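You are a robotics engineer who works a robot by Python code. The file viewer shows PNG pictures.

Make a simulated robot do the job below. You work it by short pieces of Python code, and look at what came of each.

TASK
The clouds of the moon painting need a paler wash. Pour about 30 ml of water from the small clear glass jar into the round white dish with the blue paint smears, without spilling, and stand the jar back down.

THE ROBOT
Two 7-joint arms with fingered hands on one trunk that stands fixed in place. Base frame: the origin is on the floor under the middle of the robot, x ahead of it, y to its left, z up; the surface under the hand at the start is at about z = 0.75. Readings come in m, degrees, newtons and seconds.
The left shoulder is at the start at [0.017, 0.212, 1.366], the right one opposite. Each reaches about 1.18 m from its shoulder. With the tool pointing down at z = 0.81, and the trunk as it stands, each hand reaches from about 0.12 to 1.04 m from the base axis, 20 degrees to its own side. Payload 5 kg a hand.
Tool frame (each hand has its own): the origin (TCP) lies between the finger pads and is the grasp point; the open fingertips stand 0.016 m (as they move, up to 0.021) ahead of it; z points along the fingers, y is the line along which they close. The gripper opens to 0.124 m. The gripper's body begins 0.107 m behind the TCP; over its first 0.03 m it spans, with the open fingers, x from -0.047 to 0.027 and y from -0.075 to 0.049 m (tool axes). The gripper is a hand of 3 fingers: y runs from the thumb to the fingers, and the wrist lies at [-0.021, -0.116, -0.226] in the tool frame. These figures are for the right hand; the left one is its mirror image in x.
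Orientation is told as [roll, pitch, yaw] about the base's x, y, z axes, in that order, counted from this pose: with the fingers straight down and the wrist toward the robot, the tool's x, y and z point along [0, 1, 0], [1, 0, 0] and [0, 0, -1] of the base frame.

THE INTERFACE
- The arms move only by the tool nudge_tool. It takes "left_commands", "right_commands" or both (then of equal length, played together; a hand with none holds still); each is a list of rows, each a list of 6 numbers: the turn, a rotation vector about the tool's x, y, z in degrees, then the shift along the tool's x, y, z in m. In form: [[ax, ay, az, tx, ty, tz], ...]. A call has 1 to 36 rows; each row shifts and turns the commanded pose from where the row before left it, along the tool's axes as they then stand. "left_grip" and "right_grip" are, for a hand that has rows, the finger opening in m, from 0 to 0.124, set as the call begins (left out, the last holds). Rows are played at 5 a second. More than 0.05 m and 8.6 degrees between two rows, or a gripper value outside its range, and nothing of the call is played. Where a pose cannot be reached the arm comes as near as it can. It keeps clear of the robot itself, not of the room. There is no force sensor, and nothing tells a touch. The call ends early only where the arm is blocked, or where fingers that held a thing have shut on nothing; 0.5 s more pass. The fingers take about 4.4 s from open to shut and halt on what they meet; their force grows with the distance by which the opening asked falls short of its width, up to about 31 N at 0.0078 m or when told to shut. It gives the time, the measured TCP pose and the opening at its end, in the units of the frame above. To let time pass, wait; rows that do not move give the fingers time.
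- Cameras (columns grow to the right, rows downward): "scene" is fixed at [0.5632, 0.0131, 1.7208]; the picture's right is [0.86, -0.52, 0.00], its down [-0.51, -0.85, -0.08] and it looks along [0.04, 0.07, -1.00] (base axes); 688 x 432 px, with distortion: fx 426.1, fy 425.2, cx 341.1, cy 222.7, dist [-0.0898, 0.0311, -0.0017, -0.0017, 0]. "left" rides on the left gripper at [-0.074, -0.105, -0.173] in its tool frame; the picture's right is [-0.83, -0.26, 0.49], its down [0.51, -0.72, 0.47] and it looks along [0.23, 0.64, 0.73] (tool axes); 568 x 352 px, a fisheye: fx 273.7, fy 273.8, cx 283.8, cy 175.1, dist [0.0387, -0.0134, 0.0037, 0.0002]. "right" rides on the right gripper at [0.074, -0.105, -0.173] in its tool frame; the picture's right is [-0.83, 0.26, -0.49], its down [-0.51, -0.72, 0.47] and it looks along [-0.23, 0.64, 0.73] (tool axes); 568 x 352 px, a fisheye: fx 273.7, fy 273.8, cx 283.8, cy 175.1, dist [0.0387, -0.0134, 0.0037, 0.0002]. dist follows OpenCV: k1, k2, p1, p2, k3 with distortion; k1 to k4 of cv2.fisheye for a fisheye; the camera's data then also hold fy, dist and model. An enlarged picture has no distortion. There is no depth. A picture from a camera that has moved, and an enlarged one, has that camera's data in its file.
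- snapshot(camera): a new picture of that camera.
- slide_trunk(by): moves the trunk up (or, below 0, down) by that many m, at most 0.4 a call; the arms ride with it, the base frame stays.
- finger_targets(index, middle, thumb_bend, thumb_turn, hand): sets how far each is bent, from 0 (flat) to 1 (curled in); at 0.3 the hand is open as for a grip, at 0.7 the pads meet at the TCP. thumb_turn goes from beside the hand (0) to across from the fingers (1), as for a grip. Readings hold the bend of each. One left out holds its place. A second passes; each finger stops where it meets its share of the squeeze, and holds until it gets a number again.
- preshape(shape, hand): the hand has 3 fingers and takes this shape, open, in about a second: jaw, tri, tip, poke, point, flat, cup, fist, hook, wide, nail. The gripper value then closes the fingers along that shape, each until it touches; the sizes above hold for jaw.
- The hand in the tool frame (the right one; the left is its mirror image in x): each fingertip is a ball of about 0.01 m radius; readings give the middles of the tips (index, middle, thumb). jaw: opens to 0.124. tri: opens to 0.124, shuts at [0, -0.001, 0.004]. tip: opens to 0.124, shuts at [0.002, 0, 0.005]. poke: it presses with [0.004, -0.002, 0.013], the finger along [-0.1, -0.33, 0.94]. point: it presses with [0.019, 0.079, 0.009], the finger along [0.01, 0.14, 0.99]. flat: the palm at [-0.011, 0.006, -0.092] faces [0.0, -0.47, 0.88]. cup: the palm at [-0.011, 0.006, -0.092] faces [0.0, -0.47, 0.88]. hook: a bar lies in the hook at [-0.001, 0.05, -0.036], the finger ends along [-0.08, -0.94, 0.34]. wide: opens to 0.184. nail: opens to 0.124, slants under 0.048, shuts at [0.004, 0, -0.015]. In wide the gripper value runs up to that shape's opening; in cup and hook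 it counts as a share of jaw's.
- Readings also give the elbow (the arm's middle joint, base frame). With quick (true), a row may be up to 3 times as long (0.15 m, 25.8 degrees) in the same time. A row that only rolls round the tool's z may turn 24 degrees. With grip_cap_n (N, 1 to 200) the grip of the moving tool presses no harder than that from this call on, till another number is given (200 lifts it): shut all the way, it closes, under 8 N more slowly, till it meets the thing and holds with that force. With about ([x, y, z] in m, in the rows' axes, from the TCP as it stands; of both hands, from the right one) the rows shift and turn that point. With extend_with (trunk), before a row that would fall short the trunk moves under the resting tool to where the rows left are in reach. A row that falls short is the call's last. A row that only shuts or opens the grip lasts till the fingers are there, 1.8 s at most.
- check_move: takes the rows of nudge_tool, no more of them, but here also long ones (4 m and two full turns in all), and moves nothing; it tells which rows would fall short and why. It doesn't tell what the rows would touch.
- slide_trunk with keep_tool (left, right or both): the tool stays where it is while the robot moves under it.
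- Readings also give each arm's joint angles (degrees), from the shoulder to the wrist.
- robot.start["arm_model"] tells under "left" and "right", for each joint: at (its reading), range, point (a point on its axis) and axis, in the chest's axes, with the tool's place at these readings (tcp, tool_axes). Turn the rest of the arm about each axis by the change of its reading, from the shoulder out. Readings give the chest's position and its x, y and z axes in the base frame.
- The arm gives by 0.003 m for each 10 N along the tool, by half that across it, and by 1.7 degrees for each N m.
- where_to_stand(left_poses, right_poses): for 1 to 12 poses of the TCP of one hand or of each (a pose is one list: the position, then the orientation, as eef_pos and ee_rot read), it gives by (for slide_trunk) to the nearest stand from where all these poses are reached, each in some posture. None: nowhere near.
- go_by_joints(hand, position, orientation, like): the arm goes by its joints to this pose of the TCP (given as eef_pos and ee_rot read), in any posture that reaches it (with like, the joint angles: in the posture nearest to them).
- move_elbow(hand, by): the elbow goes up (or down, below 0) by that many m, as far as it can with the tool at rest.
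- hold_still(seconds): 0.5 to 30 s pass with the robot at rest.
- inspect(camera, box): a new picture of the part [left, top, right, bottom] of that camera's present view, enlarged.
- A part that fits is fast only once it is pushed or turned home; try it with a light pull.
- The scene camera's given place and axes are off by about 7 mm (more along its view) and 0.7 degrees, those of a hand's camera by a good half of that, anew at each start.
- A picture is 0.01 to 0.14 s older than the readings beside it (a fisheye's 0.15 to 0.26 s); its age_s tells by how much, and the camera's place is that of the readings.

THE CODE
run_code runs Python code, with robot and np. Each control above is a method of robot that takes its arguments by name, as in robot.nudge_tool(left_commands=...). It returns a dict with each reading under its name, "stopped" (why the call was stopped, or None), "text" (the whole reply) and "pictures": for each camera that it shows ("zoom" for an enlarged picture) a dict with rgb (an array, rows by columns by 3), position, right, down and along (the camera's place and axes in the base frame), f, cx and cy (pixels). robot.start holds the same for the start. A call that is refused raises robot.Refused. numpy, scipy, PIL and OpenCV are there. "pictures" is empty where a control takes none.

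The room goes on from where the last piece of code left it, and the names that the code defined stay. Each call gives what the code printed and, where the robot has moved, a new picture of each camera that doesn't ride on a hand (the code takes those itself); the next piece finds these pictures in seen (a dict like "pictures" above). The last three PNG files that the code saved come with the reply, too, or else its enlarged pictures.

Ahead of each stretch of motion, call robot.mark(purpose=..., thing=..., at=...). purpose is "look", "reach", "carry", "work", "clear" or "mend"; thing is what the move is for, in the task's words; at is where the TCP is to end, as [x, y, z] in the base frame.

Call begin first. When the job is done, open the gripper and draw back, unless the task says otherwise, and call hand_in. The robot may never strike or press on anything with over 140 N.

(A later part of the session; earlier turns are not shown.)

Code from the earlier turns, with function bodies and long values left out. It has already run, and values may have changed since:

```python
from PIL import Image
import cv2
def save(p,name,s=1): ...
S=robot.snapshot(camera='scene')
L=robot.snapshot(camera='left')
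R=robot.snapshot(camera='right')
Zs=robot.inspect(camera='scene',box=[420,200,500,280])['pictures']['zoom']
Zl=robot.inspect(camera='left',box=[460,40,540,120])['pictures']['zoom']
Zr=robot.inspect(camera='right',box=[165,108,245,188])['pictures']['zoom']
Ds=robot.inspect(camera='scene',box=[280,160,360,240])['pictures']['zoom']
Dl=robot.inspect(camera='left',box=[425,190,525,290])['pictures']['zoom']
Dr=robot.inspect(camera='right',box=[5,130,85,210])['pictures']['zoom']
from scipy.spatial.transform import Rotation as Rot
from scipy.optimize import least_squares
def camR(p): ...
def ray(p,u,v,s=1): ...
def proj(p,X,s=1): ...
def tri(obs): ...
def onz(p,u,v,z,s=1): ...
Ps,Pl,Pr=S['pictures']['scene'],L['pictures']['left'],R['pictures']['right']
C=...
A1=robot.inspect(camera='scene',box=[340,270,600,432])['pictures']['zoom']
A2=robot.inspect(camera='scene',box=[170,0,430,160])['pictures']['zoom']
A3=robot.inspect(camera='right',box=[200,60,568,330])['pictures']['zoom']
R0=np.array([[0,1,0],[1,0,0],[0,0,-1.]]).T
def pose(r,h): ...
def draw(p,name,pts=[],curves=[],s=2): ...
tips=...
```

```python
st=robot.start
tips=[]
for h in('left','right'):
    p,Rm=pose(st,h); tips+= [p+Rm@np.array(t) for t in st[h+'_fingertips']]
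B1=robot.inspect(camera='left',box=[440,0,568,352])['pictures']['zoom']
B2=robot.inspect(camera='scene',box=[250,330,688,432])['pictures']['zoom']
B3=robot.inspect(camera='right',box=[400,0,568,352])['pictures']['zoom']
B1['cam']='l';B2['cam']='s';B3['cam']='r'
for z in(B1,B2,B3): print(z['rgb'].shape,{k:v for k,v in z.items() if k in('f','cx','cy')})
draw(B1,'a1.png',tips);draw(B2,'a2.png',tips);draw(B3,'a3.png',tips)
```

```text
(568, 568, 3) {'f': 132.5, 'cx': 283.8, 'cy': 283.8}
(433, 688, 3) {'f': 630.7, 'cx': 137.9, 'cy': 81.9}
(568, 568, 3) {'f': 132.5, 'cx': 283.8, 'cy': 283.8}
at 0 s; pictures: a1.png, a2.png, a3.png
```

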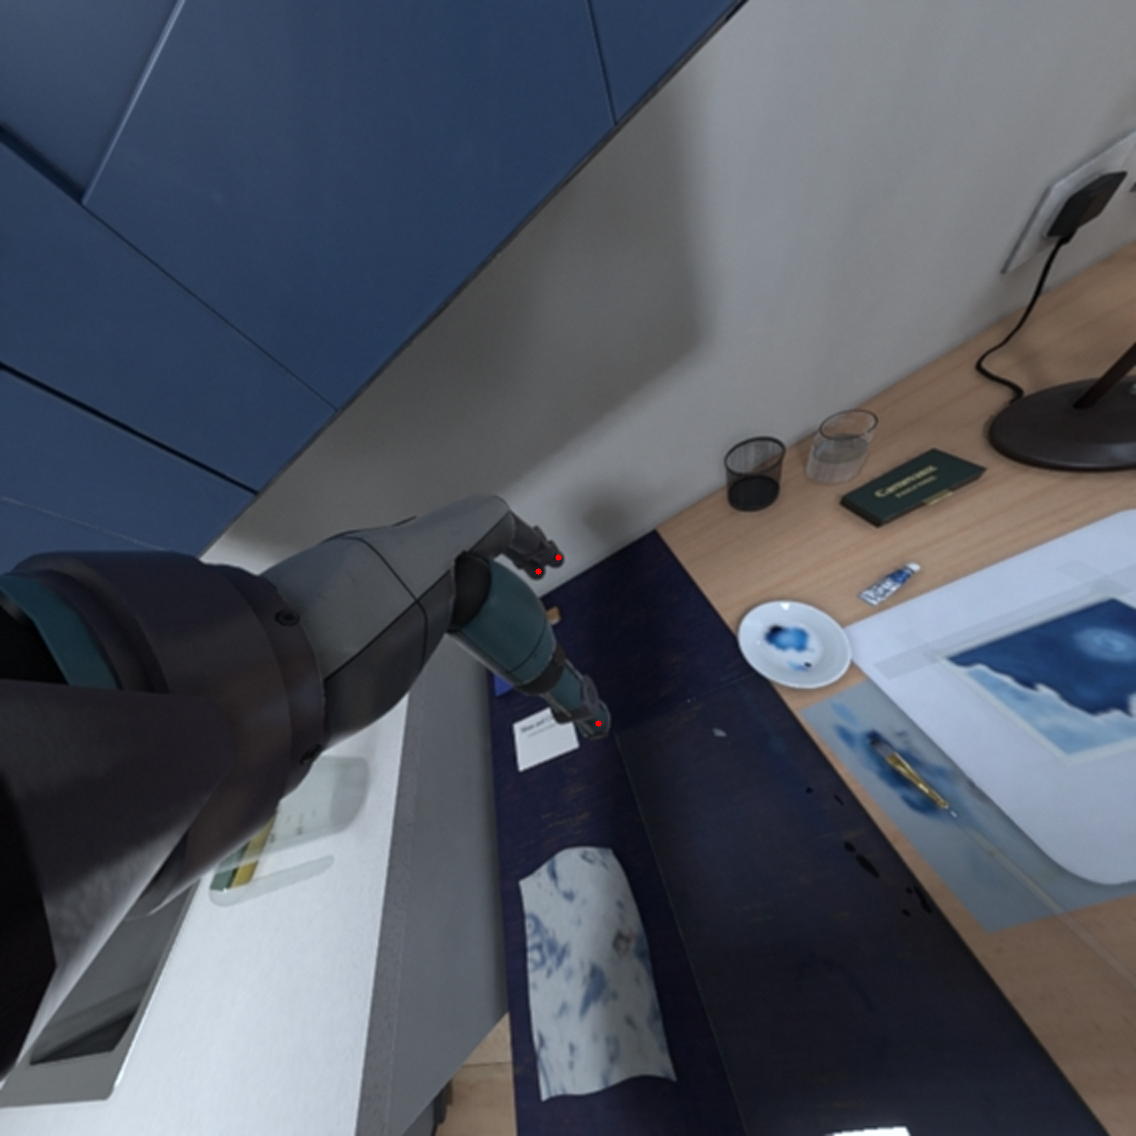

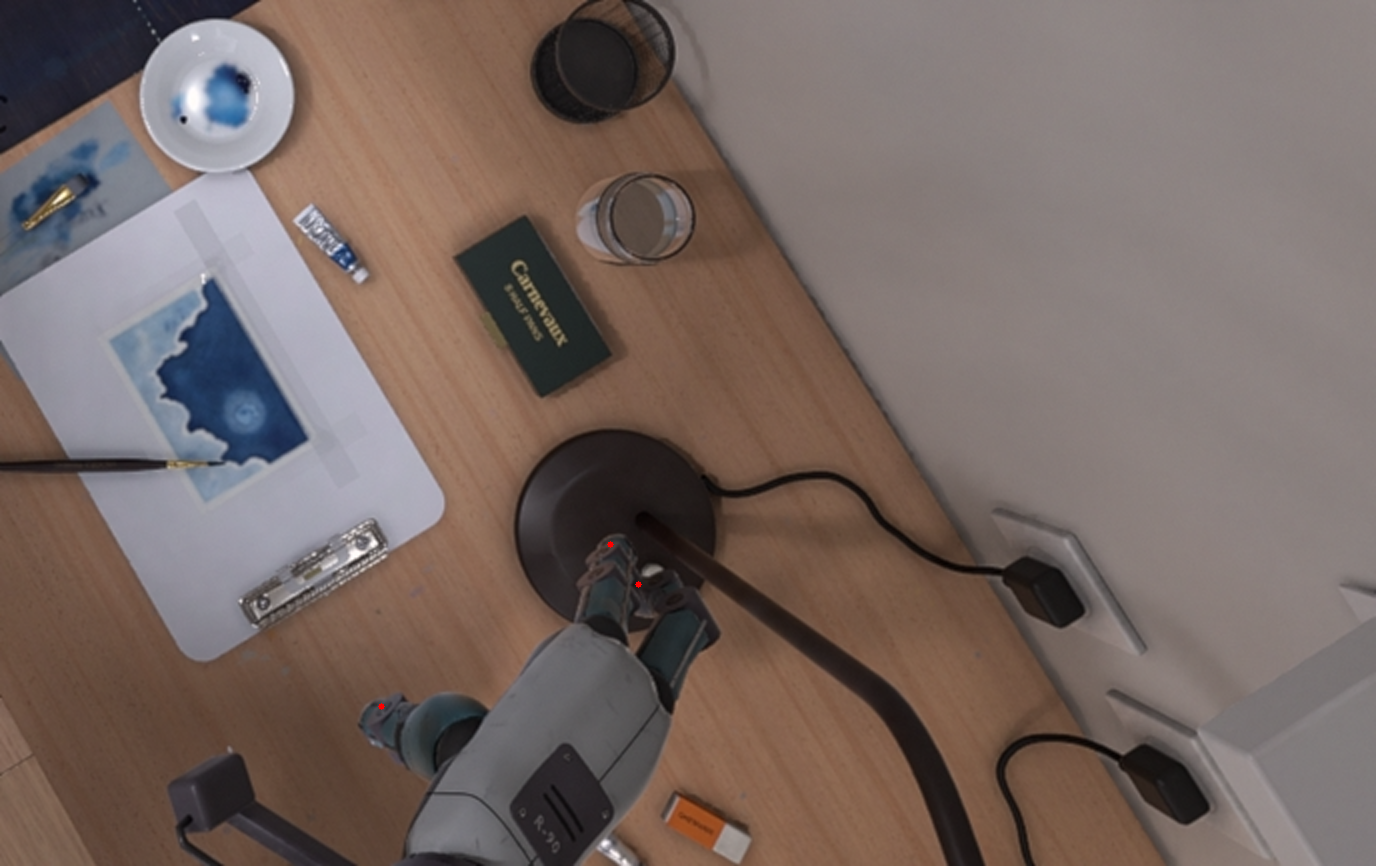

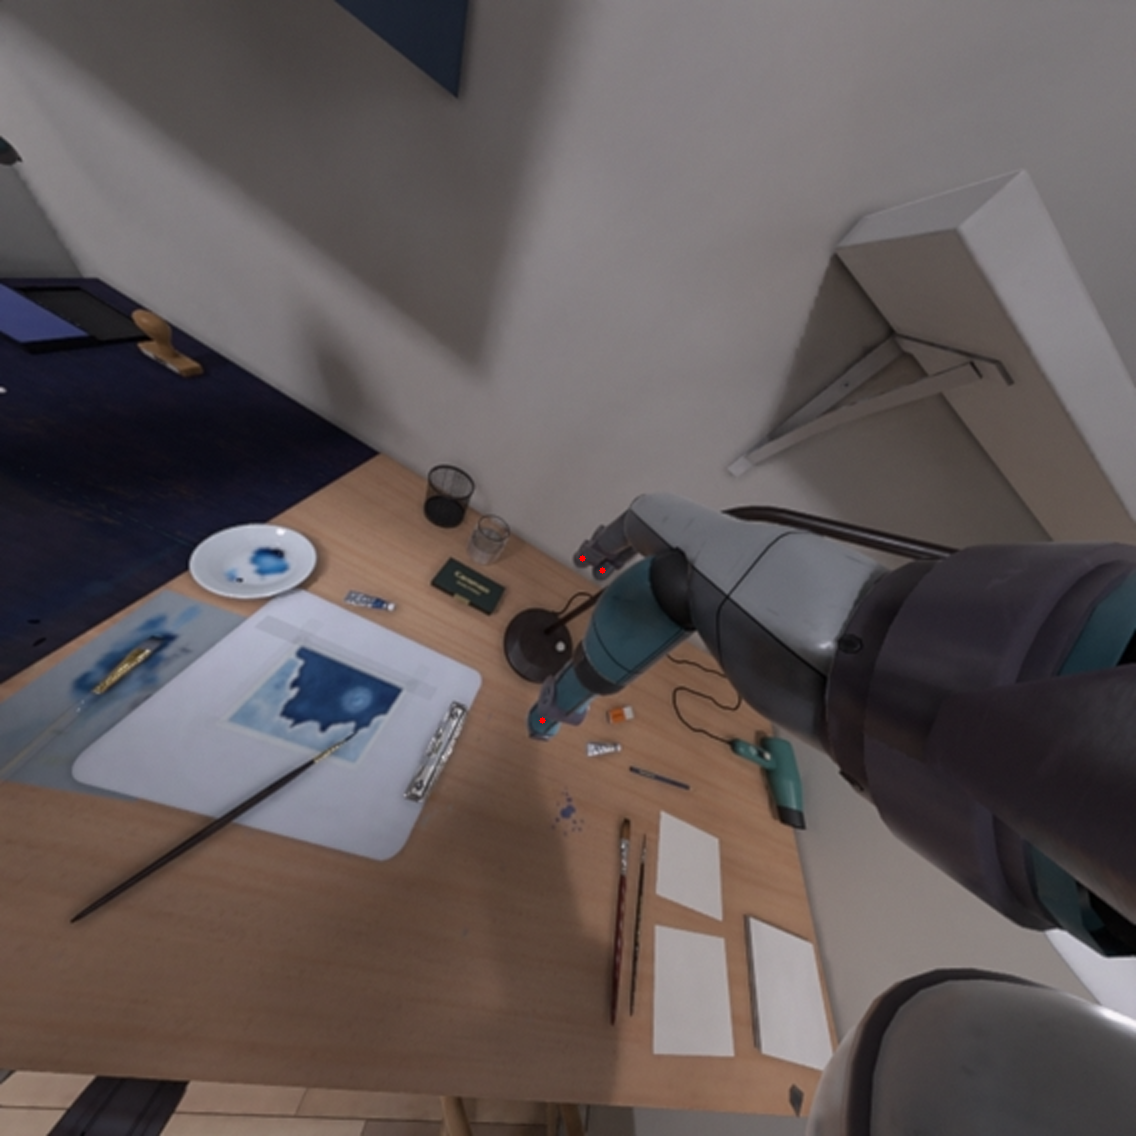

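```python
o1,d1=ray(B2,905,735,2);_,d2=ray(B2,965,860,2);n=np.cross(d1,d2)
for uv in((770,513),(860,531),(950,552)):
    o,d=ray(B3,*uv,2); print('lamp arm',o+d*((o1-o)@n)/(d@n))
print('shelf',tri([(B2,1251,755,2),(B3,958,230,2)]))
C.update({'box3':[(B2,613,355,2),(Zl,1004,645,2),(Pr,440,391,2)],
'box4':[(B2,543,396,2),(Pl,1127,219,2),(Pr,413,441,2)],
'pic1':[(B2,108,339,2),(B1,949,659,2),(Pr,80,566,2)],
'pic2':[(B2,205,503,2),(Pr,226,662,2)],
'pic3':[(B2,309,441,2),(Pr,272,567,2)],
'brushend':[(Ps,474,648,2),(B3,72,920,2)],
'eraser':[(B2,677,794,2),(Pr,642,622,2)],
})
C['lampstem']=[(B2,644,520,2),(Pr,526,479,2),(B1,1083,405,2)]
def corr(p,x):
    q=dict(p); Rm=Rot.from_rotvec(x[3:]).as_matrix()@camR(p)
    q['position']=np.array(p['position'])+x[:3]; q['right'],q['down'],q['along']=Rm.T; return q
names=list(C); X0=np.array([tri(C[k])[0] for k in names])
flat={'grey':0.0003,'fleck':0,'deskcorner':0}
def res(v):
    cx={'s':v[0:6],'l':v[6:12],'r':v[12:18]}; zt=v[18]; zb=v[19]; X=v[20:].reshape(-1,3); r=[]
    for k,x in zip(names,X):
        for (p,u,w,s) in C[k]:
            r+=list((proj(corr(p,cx[p['cam']]),x,s)[0]-[u,w])/(2.0 if k not in('rimc','bigblob','lampstem','cuptop') else 5))
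        if k in flat: r.append((x[2]-zt-flat[k])/0.0005)
        if k in('tape','tape2','pic1','pic2','pic3'): r.append((x[2]-zb)/0.0005)
    r+=list(v[0:3]/[.005,.005,.009])+list(v[3:6]/np.radians(.5))
    for i in(6,12): r+=list(v[i:i+3]/.003)+list(v[i+3:i+6]/np.radians(.3))
    return np.array(r)
sol=least_squares(res,np.r_[np.zeros(18),.745,.748,X0.ravel()],loss='soft_l1',x_scale=0.01)
v=sol.x; CX={'s':v[0:6],'l':v[6:12],'r':v[12:18]}
for k in CX: print(k,CX[k][:3],np.degrees(CX[k][3:]))
cov=np.linalg.inv(sol.jac.T@sol.jac)
print('table',v[18],np.sqrt(cov[18,18]),'board',v[19],'cost',sol.cost)
cc=lambda p: corr(p,CX[p['cam']])
for k,x in zip(names,v[20:].reshape(-1,3)): print(k,x,tri([(cc(o[0]),)+o[1:] for o in C[k]])[1])
```

```text
lamp arm [ 0.6834 -0.3048  1.1828]
lamp arm [ 0.6685 -0.3513  1.2162]
lamp arm [ 0.6562 -0.3922  1.2424]
shelf (array([ 0.7395, -0.2564,  1.3304]), [0.0071, 0.0071])
s [ 0.0008  0.0005 -0.0026] [ 0.253  -0.2278 -0.2129]
l [0.0001 0.0002 0.0008] [ 0.007   0.0438 -0.1046]
r [-0.0004 -0.0004 -0.0005] [-0.1633 -0.0458  0.2237]
table 0.7369760746582991 0.006986945098757009 board 0.7398595309103997 cost 105.90193458229416
blob [0.5628 0.1484 0.7424] [0.0001, 0.0002, 0.0001]
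bigblob [0.6178 0.1493 0.7435] [0.0002, 0.0003, 0.0003]
grey [0.5206 0.1934 0.7373] [0.0001, 0.0002, 0.0002]
tape [0.5387 0.0908 0.7399] [0.0001, 0.0001, 0.0001]
tape2 [0.519  0.091  0.7399] [0.0003, 0.0002, 0.0001]
box1 [ 0.7482 -0.0516  0.7581] [0.0001, 0.0001, 0.0001]
box2 [ 0.6857 -0.0508  0.7594] [0.0002, 0.0002]
fleck [ 0.7743 -0.0771  0.737 ] [0.0001, 0.0001]
tube [0.6153 0.0406 0.738 ] [0.0001, 0.0001]
rimc [ 0.8088 -0.0942  0.8303] [0.0006, 0.0004, 0.0005]
deskcorner [0.9029 0.1983 0.7369] [0.0012, 0.001, 0.001]
cuptop [0.8495 0.0195 0.8352] [0.0013, 0.001, 0.0018]
lampstem [ 0.7019 -0.2884  0.7638] [0.0006, 0.0011, 0.0005]
box3 [ 0.7471 -0.1742  0.7601] [0.0011, 0.0005, 0.0015]
box4 [ 0.6857 -0.1733  0.757 ] [0.0017, 0.0008, 0.002]
pic1 [0.4333 0.035  0.7398] [0.0297, 0.0592, 0.0302]
pic2 [ 0.4263 -0.112   0.7399] [0.0005, 0.0005]
pic3 [ 0.5181 -0.1124  0.7399] [0.0003, 0.0003]
brushend [0.2838 0.0064 0.744 ] [0.0001, 0.0001]
eraser [ 0.6177 -0.4733  0.7485] [0.0005, 0.0005]
at 0 s; pictures: none, as the robot has not moved
```

```python
C['pic1']=[(B2,108,339,2),(Pr,80,566,2)]
names=list(C); X0=np.array([tri(C[k])[0] for k in names])
sol=least_squares(res,np.r_[np.zeros(18),.745,.748,X0.ravel()],loss='soft_l1',x_scale=0.01)
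v=sol.x; CX={'s':v[0:6],'l':v[6:12],'r':v[12:18]}; ZT=v[18]
print('table',v[18],'board',v[19],'cost',sol.cost)
for k in CX: print(k,CX[k][:3],np.degrees(CX[k][3:]))
PTS=dict(zip(names,v[20:].reshape(-1,3)))
def ring(c,r,Rm=np.eye(3),n=181):
    a=np.linspace(0,2*np.pi,n); return np.array(c)+r*np.c_[np.cos(a),np.sin(a),0*a]@Rm.T
def fitring(obs,x0,fix={}):
    def f(x):
        x=x.copy(); r=[]
        for i,val in fix.items(): r.append((x[i]-val)*1e5)
        for p,uvs in obs:
            for uv in uvs:
                X=onz(cc(p),*uv,x[2],2); r.append((np.hypot(*(X[:2]-x[:2]))-x[3])*1000)
        return r
    s=least_squares(f,x0,x_scale=.01); return s.x,np.sqrt(np.mean(s.fun**2))
rimobs=[(Zs,[(610,437),(909,437),(760,287),(760,587),(838,315),(680,566)]),
(Zl,[(326,535),(663,480),(545,421),(430,593),(600,556)]),
(Zr,[(467,370),(857,465),(612,256),(715,578),(677,575)])]
rim,e=fitring(rimobs,[.81,-.095,.83,.03]);print('rim',rim,e)
wobs=[(Zl,[(490,561),(400,740),(274,680),(608,635)]),(Zr,[(530,411),(630,753),(369,540),(781,640)]),(Zs,[(850,440),(535,440)])]
w,e=fitring(wobs,[.81,-.095,.79,.03]);print('water',w,e)
bobs=[(Zl,[(244,795),(370,863),(480,847)]),(Zr,[(302,700),(545,899),(400,848),(660,866)]),(Zs,[(483,445),(530,558)])]
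b,e=fitring(bobs,[.81,-.095,.74,.03]);print('base',b,e)
dobs=[(Ds,[(420,431),(983,431),(702,151),(702,711)]),(Dl,[(132,450),(821,550),(405,235),(550,767)]),(Dr,[(198,595),(998,550),(635,341),(560,807)])]
dd,e=fitring(dobs,[.59,.15,.76,.06]);print('dish',dd,e)
cs=[ring(x[:3],x[3]) for x in(rim,w,b)]
draw(cc(Zs),'a1.png',curves=cs);draw(cc(Zl),'a2.png',curves=cs);draw(cc(Zr),'a3.png',curves=cs)
```

```text
table 0.7377838560504337 board 0.7405770668902284 cost 6.309496519676252
s [ 0.0013  0.0007 -0.002 ] [ 0.2522 -0.2333 -0.238 ]
l [-0.0002  0.0001  0.0002] [ 0.003  -0.0814 -0.092 ]
r [-0.0002 -0.0003  0.    ] [-0.1362 -0.0705  0.1804]
rim [ 0.8102 -0.0943  0.8303  0.0291] 0.33531572301924456
water [ 0.8107 -0.0938  0.7856  0.0321] 0.7766729915059034
base [ 0.8115 -0.0946  0.7413  0.034 ] 0.3360949193235646
dish [0.5952 0.1494 0.7559 0.0596] 0.1282971540998845
at 0 s; pictures: a1.png, a2.png, a3.png
```

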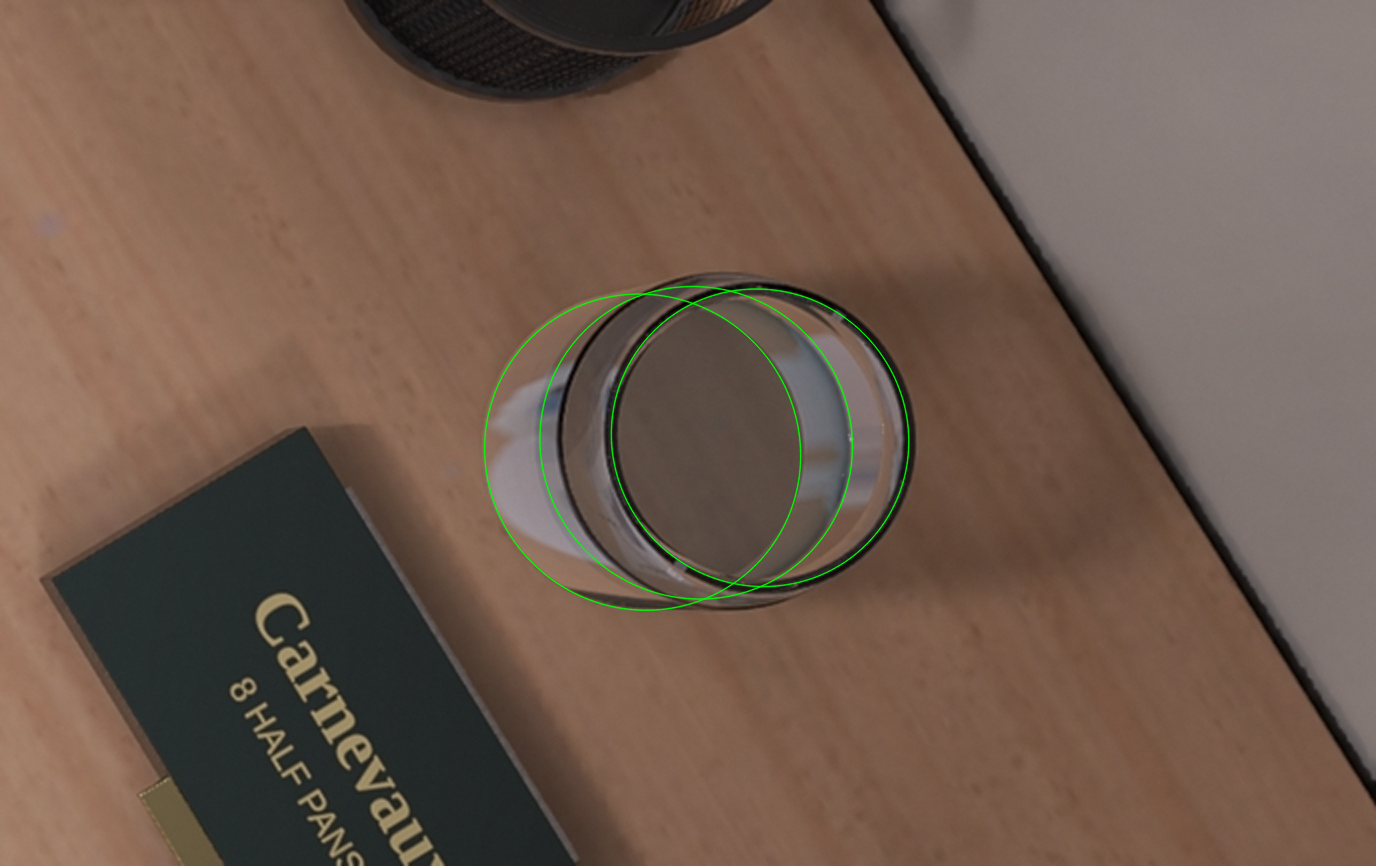

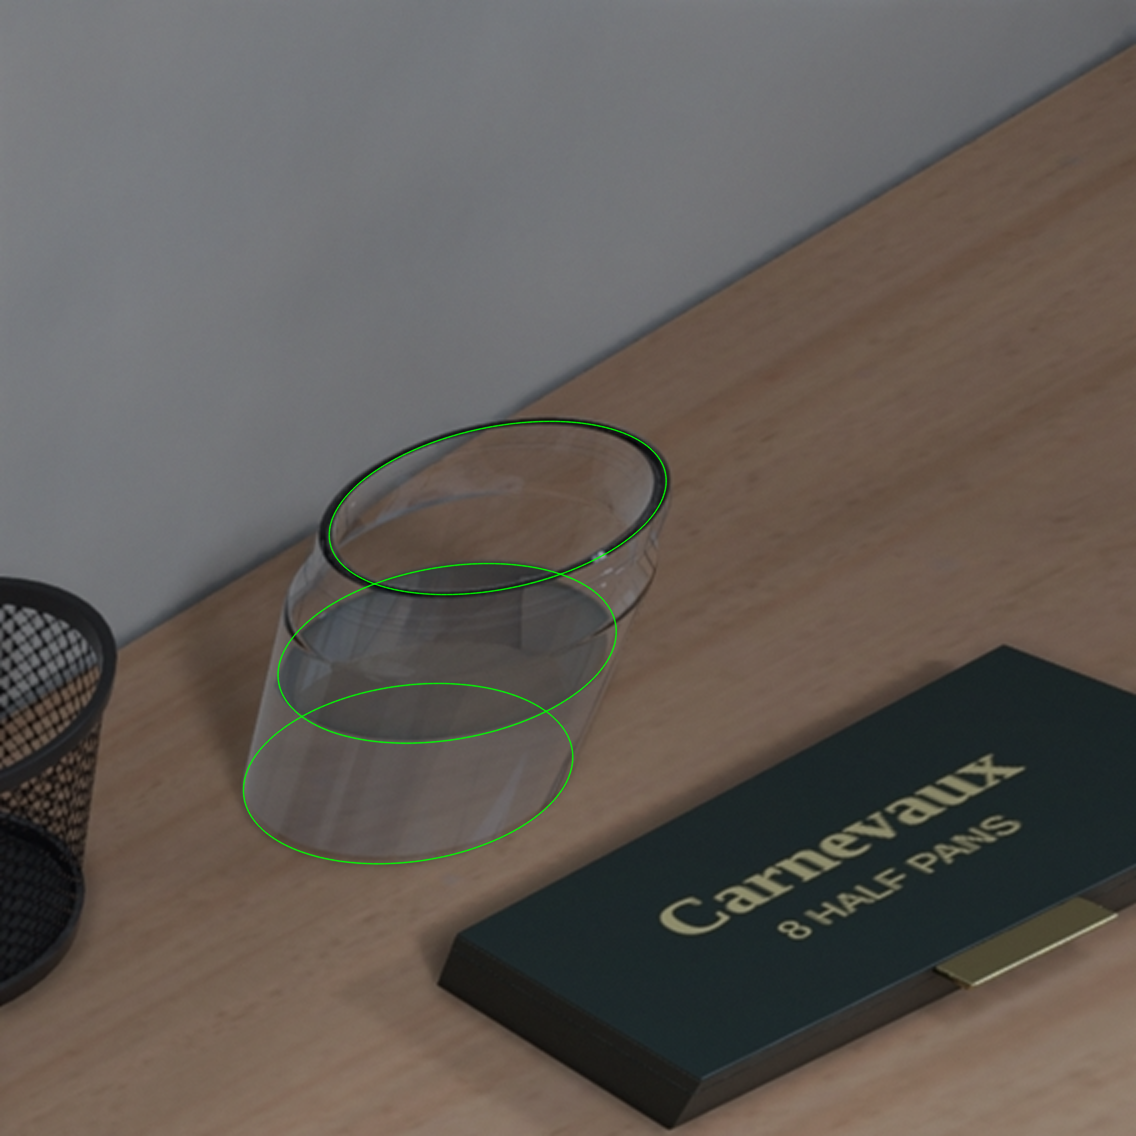

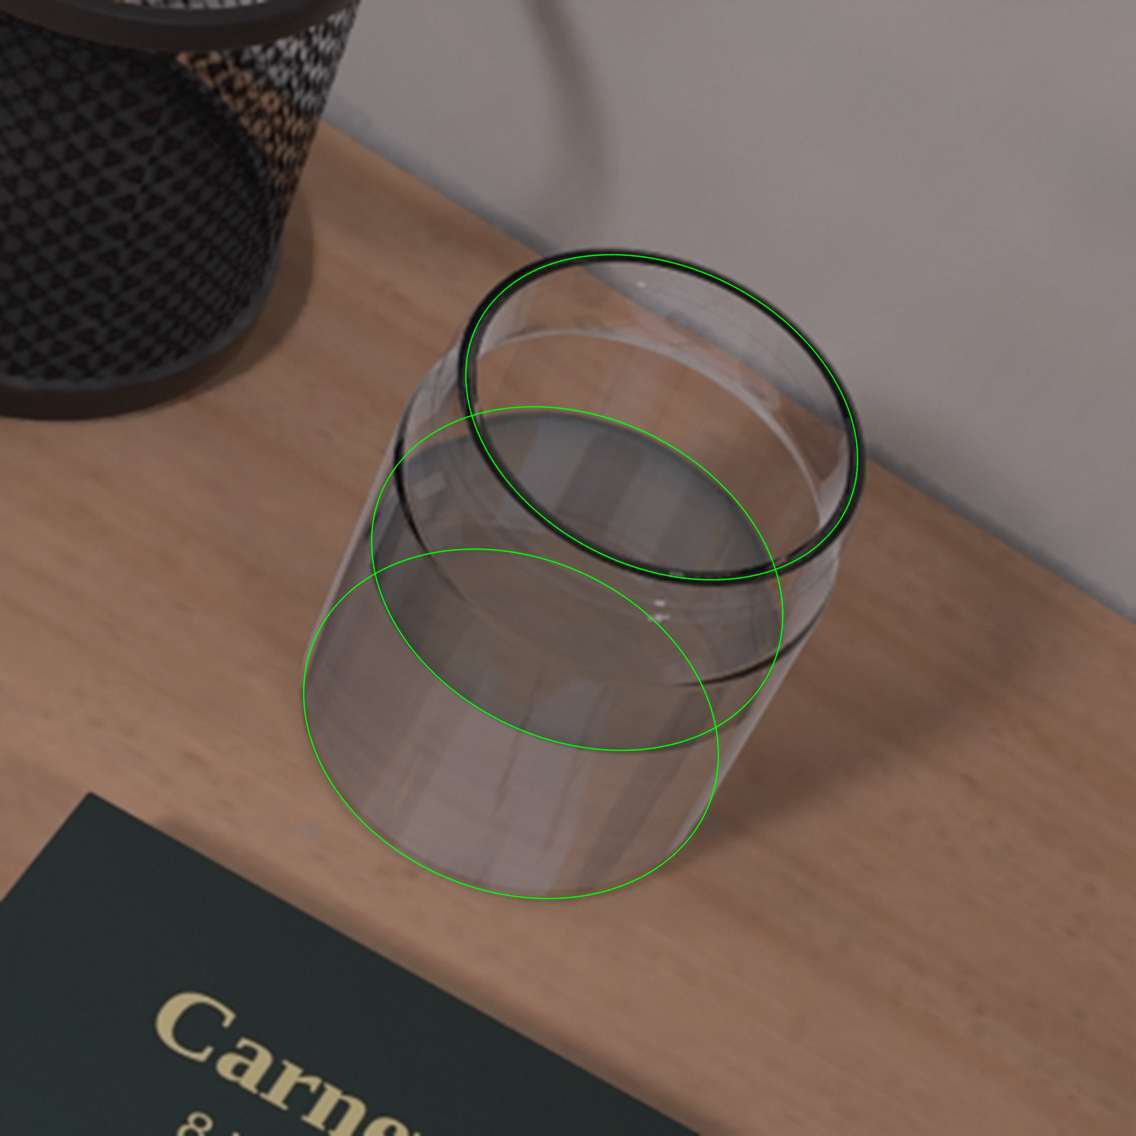

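```python
JAR=np.array([0.8108,-0.0943]); DISH=dd[:2].copy(); HJ=0.0928
def vol_at(th,hb=0.005,head=0,ri=0.0318,rn=0.028):
    h=np.linspace(hb,HJ,400); r=np.interp(h,[0,.072,.083,HJ],[ri,ri,rn,rn]); t=np.radians(th)
    x0=rn-((HJ-h)*np.cos(t)+head)/np.sin(t); a=np.clip(x0/r,-1,1)
    return np.trapezoid(r*r*(np.arccos(a)-a*np.sqrt(1-a*a)),h)*1e6
V0=np.pi*.0318**2*(HJ-.0447-.005)*1e6
print(V0,[(t,round(V0-vol_at(t),1)) for t in range(54,70)])
def Rside(yaw,pitch):
    y,p=np.radians([yaw,pitch]); f=np.array([np.cos(y),np.sin(y),0]);up=np.array([0,0,1.])
    z=f*np.cos(p)-up*np.sin(p); x=f*np.sin(p)+up*np.cos(p); return np.c_[x,np.cross(z,x),z]
def rows_from(p0,Rm0,path):
    rows=[]
    for p,Rm in path:
        rows.append([float(a) for a in np.r_[Rot.from_matrix(Rm0.T@Rm).as_rotvec(degrees=True),Rm0.T@(p-p0)]]); p0,Rm0=p,Rm
    return rows
def slerp(Ra,Rb,t): return Ra@Rot.from_rotvec(Rot.from_matrix(Ra.T@Rb).as_rotvec()*t).as_matrix()
def rpy(Rm): return Rot.from_matrix(Rm@R0.T).as_euler('xyz',degrees=True)
AM=st['arm_model']['right']
def fk(q,r=st,dz=0):
    Rc=np.array(r['chest axes']).T; pc=np.array(r['chest position'])+[0,0,dz]
    Rm=np.eye(3);t=np.zeros(3);P=[];A=[]
    for i in range(7):
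        a=np.array(AM['axis'][i]);a=a/np.linalg.norm(a);p=np.array(AM['point'][i]);P.append(pc+Rc@(Rm@p+t));A.append(Rc@Rm@a)
        Q=Rot.from_rotvec(a*np.radians(q[i]-AM['at'][i])).as_matrix(); t=t+Rm@(p-Q@p); Rm=Rm@Q
    return pc+Rc@(Rm@np.array(AM['tcp'])+t),Rc@Rm@np.array(AM['tool_axes']).T,np.array(P),np.array(A)
print(fk(AM['at'])[:3])
p0,Rs=pose(st,'right')
for yaw in(30,45,55):
  for pitch in (22,):
    Rg=Rside(yaw,pitch); pg=np.r_[JAR,0.788]
    path=[(p0+(pg-p0)*t,slerp(Rs,Rg,t)) for t in np.linspace(0,1,17)[1:]]
    print(yaw,pitch,robot.check_move(right_commands=rows_from(p0,Rs,path))['text'])
    print(robot.where_to_stand(right_poses=[list(map(float,np.r_[pg,rpy(Rg)]))])['text'])
```

```text
136.92456908119573 [(54, np.float64(-16.9)), (55, np.float64(-12.3)), (56, np.float64(-7.5)), (57, np.float64(-2.5)), (58, np.float64(2.6)), (59, np.float64(7.7)), (60, np.float64(12.8)), (61, np.float64(17.9)), (62, np.float64(23.0)), (63, np.float64(28.1)), (64, np.float64(33.1)), (65, np.float64(38.0)), (66, np.float64(42.9)), (67, np.float64(47.7)), (68, np.float64(52.5)), (69, np.float64(57.1))]
(array([ 0.5643, -0.2068,  1.0677]), array([[ 0.0002,  1.    ,  0.0001],
       [ 1.    , -0.0002, -0.    ],
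       [ 0.    ,  0.0001, -1.    ]]), array([[ 0.0167, -0.1282,  1.366 ],
       [ 0.0166, -0.2119,  1.366 ],
       [ 0.0653, -0.3032,  1.2665],
       [ 0.2124, -0.5054,  1.0408],
       [ 0.3095, -0.4232,  1.1121],
       [ 0.4485, -0.2282,  1.2933],
       [ 0.4816, -0.2282,  1.2493]]))
30 22 every row is in reach
right fingertips at the last pose, as now bent (base frame): [[0.853, -0.152, 0.794], [0.846, -0.157, 0.771], [0.776, -0.031, 0.787]]
by: -0.1
45 22 every row is in reach
right fingertips at the last pose, as now bent (base frame): [[0.866, -0.139, 0.794], [0.861, -0.146, 0.771], [0.761, -0.042, 0.787]]
by: -0.1
55 22 every row is in reach
right fingertips at the last pose, as now bent (base frame): [[0.873, -0.129, 0.795], [0.869, -0.137, 0.771], [0.753, -0.051, 0.787]]
by: -0.1
at 0 s; pictures: scene
```

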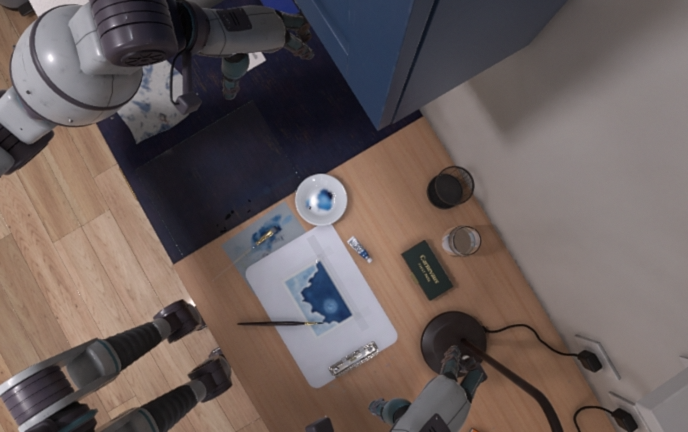

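```python
def ik(q,p,Rm,r=st,dz=0):
    q=np.array(q,float)
    for _ in range(30):
        pp,RR,P,A=fk(q,r,dz); e=np.r_[p-pp,.25*Rot.from_matrix(Rm@RR.T).as_rotvec()]
        J=np.r_[np.cross(A,pp-P).T,.25*A.T]
        if np.linalg.norm(e)<1e-5: break
        q+=np.degrees(J.T@np.linalg.solve(J@J.T+1e-4*np.eye(6),e))
    return q,P,np.linalg.svd(J)[1][-1]
up=np.array([0,0,1.])
def pourpose(yaw,pitch,phi,tilt,lip,hg=0.05):
    d=np.array([np.cos(np.radians(yaw+phi)),np.sin(np.radians(yaw+phi)),0]); Q=Rot.from_rotvec(np.cross(up,d)*np.radians(tilt)).as_matrix()
    return lip-Q@(d*.029+up*(HJ-hg)),Q@Rside(yaw,pitch)
for dz,yaw,yaw2,phi in((-.1,40,55,25),(-.1,40,70,20),(-.15,40,55,25)):
    print('---',dz,yaw,yaw2,phi)
    Rg=Rside(yaw,22); pg=np.r_[JAR,0.788]
    way=[(p0+[0,0,dz],Rs),(pg-.09*Rg[:,2],Rg),(pg,Rg),(pg+[0,0,.06],Rg)]+[pourpose(yaw2,22,phi,t,np.r_[DISH,ZT+.02+.093*np.cos(np.radians(t))+(.02 if t<40 else 0)]) for t in(0,20,40,56,64)]
    q=np.array(AM['at'])
    for (pa,Ra),(pb,Rb) in zip(way,way[1:]):
        m=1
        for t in np.linspace(0,1,15)[1:]:
            q,P,sv=ik(q,pa+(pb-pa)*t,slerp(Ra,Rb,t),dz=dz); m=min(m,sv)
        print(np.round(q),'elbow',P[3].round(2),'wrist',P[5].round(2),round(m,3))
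```

```text
--- -0.1 40 55 25
[ 13.   1.  -3. 105.  -2. -35.  80.] elbow [ 0.07 -0.22  0.79] wrist [ 0.51 -0.2   0.89] 0.113
[ 20.  -5.  -3.  91.  -8. -29.  80.] elbow [ 0.13 -0.17  0.8 ] wrist [ 0.57 -0.15  0.85] 0.102
[ 21.  -5.  -3.  98.  -8. -36.  80.] elbow [ 0.14 -0.17  0.8 ] wrist [ 0.57 -0.15  0.91] 0.102
[ -1. -10. -21. 114. -13. -34.  75.] elbow [-0.05 -0.11  0.8 ] wrist [0.37 0.01 0.89] 0.109
[  1. -12. -24. 118. -25. -49.  66.] elbow [-0.02 -0.1   0.8 ] wrist [0.37 0.03 0.95] 0.109
[  4. -13. -28. 116. -38. -59.  58.] elbow [-0.   -0.09  0.8 ] wrist [0.38 0.06 0.96] 0.109
[  7. -14. -32. 113. -49. -67.  51.] elbow [ 0.02 -0.08  0.81] wrist [0.39 0.1  0.97] 0.113
[  8. -14. -34. 110. -54. -70.  48.] elbow [ 0.03 -0.07  0.81] wrist [0.39 0.13 0.97] 0.121
--- -0.1 40 70 20
[ 13.   1.  -3. 105.  -2. -35.  80.] elbow [ 0.07 -0.22  0.79] wrist [ 0.51 -0.2   0.89] 0.113
[ 20.  -5.  -3.  91.  -8. -29.  80.] elbow [ 0.13 -0.17  0.8 ] wrist [ 0.57 -0.15  0.85] 0.102
[ 21.  -5.  -3.  98.  -8. -36.  80.] elbow [ 0.14 -0.17  0.8 ] wrist [ 0.57 -0.15  0.91] 0.102
[  8.   6. -26. 113.   9. -36.  71.] elbow [ 0.03 -0.24  0.79] wrist [ 0.41 -0.04  0.89] 0.11
[ 12.   5. -29. 118.  -3. -53.  66.] elbow [ 0.06 -0.24  0.79] wrist [ 0.41 -0.02  0.95] 0.114
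[ 15.   4. -34. 117. -16. -66.  59.] elbow [ 0.09 -0.23  0.79] wrist [0.41 0.02 0.97] 0.124
[ 19.   3. -40. 115. -25. -75.  53.] elbow [ 0.12 -0.21  0.8 ] wrist [0.41 0.06 0.98] 0.13
[ 21.   2. -43. 113. -30. -80.  50.] elbow [ 0.13 -0.21  0.8 ] wrist [0.41 0.08 0.98] 0.139
--- -0.15 40 55 25
[ 15.   2.  -3. 110.  -2. -41.  81.] elbow [ 0.09 -0.23  0.74] wrist [ 0.51 -0.2   0.89] 0.117
[ 21.  -4.  -4.  97.  -8. -35.  82.] elbow [ 0.14 -0.18  0.75] wrist [ 0.57 -0.15  0.85] 0.107
[ 23.  -4.  -5. 102.  -8. -43.  81.] elbow [ 0.16 -0.18  0.76] wrist [ 0.57 -0.15  0.91] 0.108
[  1. -10. -23. 119. -15. -41.  77.] elbow [-0.03 -0.12  0.75] wrist [0.37 0.01 0.89] 0.113
[  5. -10. -27. 122. -25. -57.  67.] elbow [ 0.   -0.11  0.75] wrist [0.37 0.03 0.95] 0.113
[  8. -10. -31. 120. -37. -68.  59.] elbow [ 0.03 -0.11  0.75] wrist [0.38 0.06 0.96] 0.115
[ 12. -11. -36. 116. -46. -76.  51.] elbow [ 0.06 -0.1   0.75] wrist [0.39 0.1  0.97] 0.123
[ 14. -12. -38. 114. -50. -79.  47.] elbow [ 0.07 -0.09  0.75] wrist [0.39 0.13 0.97] 0.134
at 0 s; pictures: none, as the robot has not moved
```

```python
print('table front edge',onz(cc(Ps),347,528,ZT,2),onz(cc(Ps),540,860,ZT,2))
for dz,pit,yaw,yaw2,phi in((0,22,40,65,20),(0,28,40,65,20),(0,28,50,65,25),(0,28,30,60,25)):
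    print('---',dz,pit,yaw,yaw2,phi)
    Rg=Rside(yaw,pit); pg=np.r_[JAR,0.788]
    way=[(p0+[0,0,dz],Rs),(pg-.09*Rg[:,2],Rg),(pg,Rg),(pg+[0,0,.06],Rg)]+[pourpose(yaw2,pit,phi,t,np.r_[DISH,ZT+.02+.093*np.cos(np.radians(t))+(.02 if t<40 else 0)]) for t in(0,20,40,56,66)]
    q=np.array(AM['at']); full=[]
    for (pa,Ra),(pb,Rb) in zip(way,way[1:]):
        m=1
        for t in np.linspace(0,1,15)[1:]:
            q,P,sv=ik(q,pa+(pb-pa)*t,slerp(Ra,Rb,t),dz=dz); m=min(m,sv)
        print(np.round(q),'elbow',P[3].round(2),'wrist',P[5].round(2),round(m,3))
    print(robot.check_move(right_commands=rows_from(p0,Rs,way[1:]))['text'])
```

```text
table front edge [0.2245 0.2016 0.7378] [ 0.2233 -0.2392  0.7378]
--- 0 22 40 65 20
[ 12.  -0.  -1.  93.  -1. -22.  77.] elbow [ 0.06 -0.21  0.89] wrist [ 0.51 -0.2   0.89] 0.105
[ 20.  -7.   0.  79.  -7. -15.  77.] elbow [ 0.13 -0.16  0.9 ] wrist [ 0.57 -0.15  0.85] 0.092
[ 19.  -7.  -0.  87.  -6. -23.  76.] elbow [ 0.13 -0.16  0.9 ] wrist [ 0.57 -0.15  0.91] 0.092
[  3.   1. -24. 102.   3. -23.  71.] elbow [-0.01 -0.21  0.89] wrist [ 0.4  -0.03  0.89] 0.1
[  4.  -2. -25. 108. -11. -40.  64.] elbow [-0.   -0.18  0.89] wrist [ 0.4  -0.01  0.95] 0.111
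[  6.  -4. -28. 107. -26. -51.  58.] elbow [ 0.01 -0.16  0.89] wrist [0.4  0.03 0.97] 0.112
[  8.  -6. -31. 105. -37. -60.  53.] elbow [ 0.03 -0.14  0.89] wrist [0.4  0.08 0.98] 0.112
[ 10.  -8. -34. 102. -45. -65.  50.] elbow [ 0.04 -0.13  0.89] wrist [0.41 0.11 0.98] 0.118
every row is in reach
right fingertips at the last pose, as now bent (base frame): [[0.66, 0.092, 0.823], [0.655, 0.067, 0.821], [0.525, 0.115, 0.78]]
--- 0 28 40 65 20
[ 13.   1.  -4.  96.  -7. -31.  81.] elbow [ 0.07 -0.22  0.89] wrist [ 0.52 -0.19  0.92] 0.105
[ 20.  -5.  -3.  81. -13. -23.  82.] elbow [ 0.13 -0.17  0.9 ] wrist [ 0.58 -0.14  0.87] 0.089
[ 20.  -4.  -4.  88. -12. -31.  81.] elbow [ 0.14 -0.17  0.9 ] wrist [ 0.58 -0.14  0.93] 0.09
[  4.   2. -25. 104.  -2. -30.  74.] elbow [-0.   -0.21  0.89] wrist [ 0.4  -0.02  0.91] 0.101
[  6.  -1. -27. 109. -16. -47.  67.] elbow [ 0.01 -0.19  0.89] wrist [0.4  0.01 0.97] 0.112
[  9.  -3. -32. 107. -30. -59.  60.] elbow [ 0.03 -0.17  0.89] wrist [0.41 0.05 0.98] 0.115
[ 12.  -5. -36. 103. -41. -68.  55.] elbow [ 0.06 -0.15  0.89] wrist [0.41 0.1  0.99] 0.119
[ 14.  -6. -38. 100. -47. -72.  52.] elbow [ 0.07 -0.14  0.9 ] wrist [0.41 0.13 0.98] 0.128
every row is in reach
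right fingertips at the last pose, as now bent (base frame): [[0.66, 0.091, 0.822], [0.655, 0.067, 0.823], [0.525, 0.115, 0.78]]
--- 0 28 50 65 25
[ 16.   9.  -6.  93.  16. -29.  66.] elbow [ 0.1  -0.28  0.9 ] wrist [ 0.54 -0.24  0.92] 0.095
[ 22.   3.  -7.  79.  11. -23.  65.] elbow [ 0.15 -0.23  0.9 ] wrist [ 0.59 -0.18  0.87] 0.087
[ 22.   2.  -6.  87.   9. -31.  66.] elbow [ 0.15 -0.23  0.9 ] wrist [ 0.59 -0.18  0.93] 0.088
[  2.  -4. -20. 104.   4. -30.  61.] elbow [-0.02 -0.17  0.89] wrist [ 0.4  -0.02  0.91] 0.098
[  3.  -7. -21. 108. -13. -43.  55.] elbow [-0.01 -0.14  0.89] wrist [0.4  0.01 0.96] 0.112
[  4. -10. -24. 106. -31. -49.  50.] elbow [-0.   -0.11  0.9 ] wrist [0.4  0.05 0.97] 0.107
[  5. -12. -28. 103. -46. -54.  47.] elbow [ 0.01 -0.09  0.9 ] wrist [0.4  0.09 0.98] 0.106
[  6. -13. -30. 100. -54. -57.  45.] elbow [ 0.01 -0.09  0.9 ] wrist [0.4  0.12 0.97] 0.106
every row is in reach
right fingertips at the last pose, as now bent (base frame): [[0.663, 0.095, 0.828], [0.659, 0.07, 0.828], [0.531, 0.111, 0.774]]
--- 0 28 30 60 25
[ 11.  -5.  -4.  97. -29. -33.  98.] elbow [ 0.06 -0.17  0.89] wrist [ 0.5  -0.14  0.92] 0.09
[ 20. -11.  -0.  80. -39. -25. 103.] elbow [ 0.13 -0.12  0.91] wrist [ 0.57 -0.1   0.87] 0.068
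[ 20.  -9.  -4.  88. -33. -33.  99.] elbow [ 0.13 -0.13  0.91] wrist [ 0.57 -0.1   0.93] 0.069
[  4.   2. -28. 105. -16. -31.  88.] elbow [-0.   -0.21  0.89] wrist [ 0.39 -0.    0.91] 0.086
[  7.   1. -31. 109. -25. -48.  79.] elbow [ 0.02 -0.2   0.89] wrist [0.39 0.02 0.96] 0.104
[ 10.  -1. -36. 106. -37. -59.  70.] elbow [ 0.04 -0.19  0.89] wrist [0.39 0.07 0.97] 0.109
[ 12.  -3. -40. 102. -46. -68.  63.] elbow [ 0.06 -0.17  0.89] wrist [0.4  0.11 0.98] 0.117
[ 14.  -4. -42.  99. -51. -73.  59.] elbow [ 0.08 -0.16  0.89] wrist [0.4  0.14 0.97] 0.128
every row is in reach
right fingertips at the last pose, as now bent (base frame): [[0.658, 0.089, 0.828], [0.652, 0.065, 0.828], [0.528, 0.117, 0.775]]
at 0 s; pictures: scene
```

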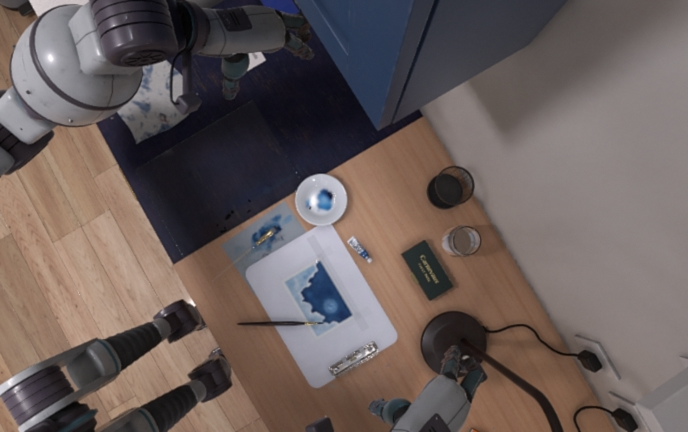

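```python
YAW,PIT=42,25
Rg=Rside(YAW,PIT); pg=np.r_[JAR,0.789]; pre=pg-.085*Rg[:,2]
def bez(P,t):
    P=[np.array(a,float) for a in P]
    while len(P)>1: P=[a+(b-a)*t for a,b in zip(P,P[1:])]
    return P[0]
sm=lambda t:(lambda t:t*t*(3-2*t))(np.clip(t,0,1))
N=20
path=[(bez([p0,p0+[.03,.06,-.07],pre+[-.09,.0,.06],pre],sm(t)),slerp(Rs,Rg,sm(t/.95))) for t in np.linspace(0,1,N+1)[1:]]
hp=np.array([[x,y,z] for x in(-.04,.031) for (y,z) in((.091,.015),(.091,-.04),(.075,-.08),(.05,-.11),(0,-.16),(-.083,.015),(-.083,-.16))])
for p,Rm in path:
    W=p+hp@Rm.T; wr=p+Rm@[-.021,-.116,-.226]
    print(p.round(3),'stem',np.hypot(*(W[:,:2]-[.701,-.288]).T).min().round(3),'low',W[:,2].min().round(3),'wrist',wr.round(2))
rows=rows_from(p0,Rs,path); a=np.array(rows);print(np.linalg.norm(a[:,:3],axis=1).max(),np.linalg.norm(a[:,3:],axis=1).max())
print(robot.check_move(right_commands=rows)['text'])
```

```text
[ 0.565 -0.205  1.067] stem 0.062 low 1.051 wrist [ 0.45 -0.23  1.29]
[ 0.567 -0.202  1.062] stem 0.062 low 1.045 wrist [ 0.45 -0.23  1.29]
[ 0.57  -0.196  1.055] stem 0.062 low 1.035 wrist [ 0.45 -0.23  1.28]
[ 0.575 -0.19   1.045] stem 0.061 low 1.021 wrist [ 0.44 -0.23  1.26]
[ 0.581 -0.183  1.033] stem 0.061 low 1.005 wrist [ 0.44 -0.23  1.24]
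[ 0.589 -0.176  1.018] stem 0.059 low 0.986 wrist [ 0.44 -0.23  1.22]
[ 0.599 -0.169  1.001] stem 0.056 low 0.965 wrist [ 0.44 -0.23  1.19]
[ 0.61  -0.163  0.983] stem 0.053 low 0.943 wrist [ 0.44 -0.23  1.16]
[ 0.623 -0.158  0.963] stem 0.049 low 0.92 wrist [ 0.45 -0.23  1.13]
[ 0.637 -0.154  0.943] stem 0.046 low 0.898 wrist [ 0.45 -0.23  1.1 ]
[ 0.651 -0.151  0.923] stem 0.043 low 0.876 wrist [ 0.45 -0.22  1.07]
[ 0.667 -0.149  0.904] stem 0.036 low 0.856 wrist [ 0.46 -0.22  1.03]
[ 0.683 -0.147  0.886] stem 0.03 low 0.839 wrist [ 0.47 -0.22  1.  ]
[ 0.698 -0.147  0.87 ] stem 0.027 low 0.823 wrist [ 0.48 -0.22  0.98]
[ 0.713 -0.146  0.857] stem 0.027 low 0.811 wrist [ 0.49 -0.21  0.95]
[ 0.726 -0.146  0.845] stem 0.03 low 0.801 wrist [ 0.5  -0.21  0.93]
[ 0.737 -0.146  0.836] stem 0.03 low 0.793 wrist [ 0.5  -0.21  0.92]
[ 0.746 -0.146  0.83 ] stem 0.028 low 0.787 wrist [ 0.51 -0.2   0.91]
[ 0.752 -0.146  0.826] stem 0.027 low 0.784 wrist [ 0.52 -0.2   0.9 ]
[ 0.754 -0.146  0.825] stem 0.027 low 0.782 wrist [ 0.52 -0.2   0.9 ]
6.247380191137584 0.025066971423273687
every row is in reach
right fingertips at the last pose, as now bent (base frame): [[0.807, -0.193, 0.831], [0.8, -0.2, 0.808], [0.707, -0.091, 0.824]]
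at 0 s; pictures: scene
```

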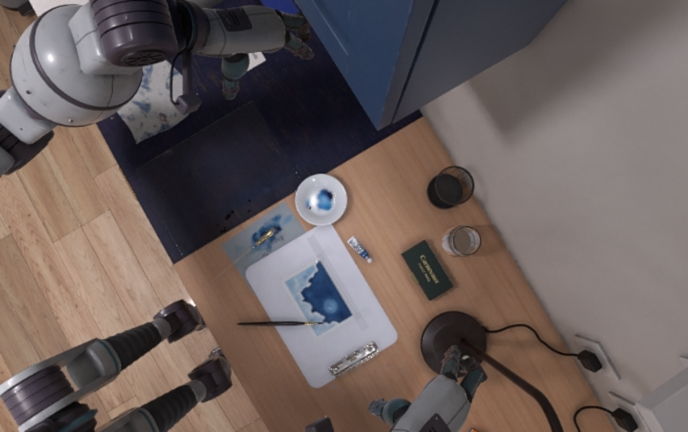

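```python
YAW,PIT=35,25
Rg=Rside(YAW,PIT); pre=pg-.085*Rg[:,2]
path=[(bez([p0,p0+[.02,.08,-.07],pre+[-.09,.015,.06],pre],sm(t)),slerp(Rs,Rg,sm(t/.95))) for t in np.linspace(0,1,N+1)[1:]]
cl=min(np.hypot(*((p+hp@Rm.T)[:,:2]-[.701,-.288]).T).min() for p,Rm in path); print('stem',cl)
rows=rows_from(p0,Rs,path); ck=robot.check_move(right_commands=rows)['text'];print(ck)
def rep(r):
    print({k:r[k] for k in r if k.startswith('right') or k in('time','stopped','chest position','left_eef_pos','left_ee_rot')})
if cl>.04 and ck.startswith('every row'):
    robot.mark(purpose='reach',thing='small clear glass jar',at=list(map(float,pg)))
    r=robot.nudge_tool(right_commands=rows,right_grip=0.11); CMD=path[-1]; rep(r); print(pre,rpy(Rg))
    P2=robot.snapshot(camera='right')['pictures']['right']; draw(P2,'a1.png',curves=cs)
```

```text
stem 0.03868023966509045
every row is in reach
right fingertips at the last pose, as now bent (base frame): [[0.794, -0.192, 0.831], [0.787, -0.199, 0.808], [0.708, -0.078, 0.824]]
at 0 s; pictures: scene
```

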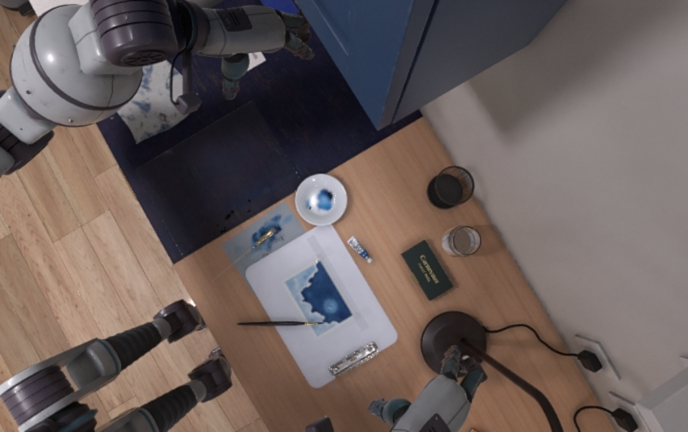

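```python
robot.mark(purpose='reach',thing='small clear glass jar',at=list(map(float,pg)))
r=robot.nudge_tool(right_commands=rows,right_grip=0.11); CMD=path[-1]; rep(r); print(pre,rpy(Rg))
r_pre=r
P2=robot.snapshot(camera='right')['pictures']['right']; draw(P2,'a1.png',curves=cs)
```

```text
{'stopped': None, 'time': 4.5, 'left_eef_pos': [0.6172, 0.3392, 1.0452], 'left_ee_rot': [-0.1, 0.1, 0.1], 'right_eef_pos': [0.7488, -0.1376, 0.8236], 'right_ee_rot': [65.1, 0.1, -55.0], 'right_finger_gap': 0.1113, 'right_shape': 'jaw', 'right_bend': [0.34, 0.35, 0.34, 0.98], 'right_fingertips': [[0.0087, 0.0652, 0.0051], [-0.0149, 0.0644, 0.0051], [0.0, -0.0652, 0.004]], 'right_joint angles': [13.9, 10.7, -16.6, 94.3, -29.4, -32.5, 118.1], 'right_elbow': [0.0796, -0.2911, 0.8971], "right joints allow a turn about the tool's z of": [180.0, -300.0], 'chest position': [-0.0033, -0.0002, 1.3699]}
[ 0.7477 -0.1385  0.8249] [ 65.  -0. -55.]
at 5 s; pictures: scene, a1.png
```

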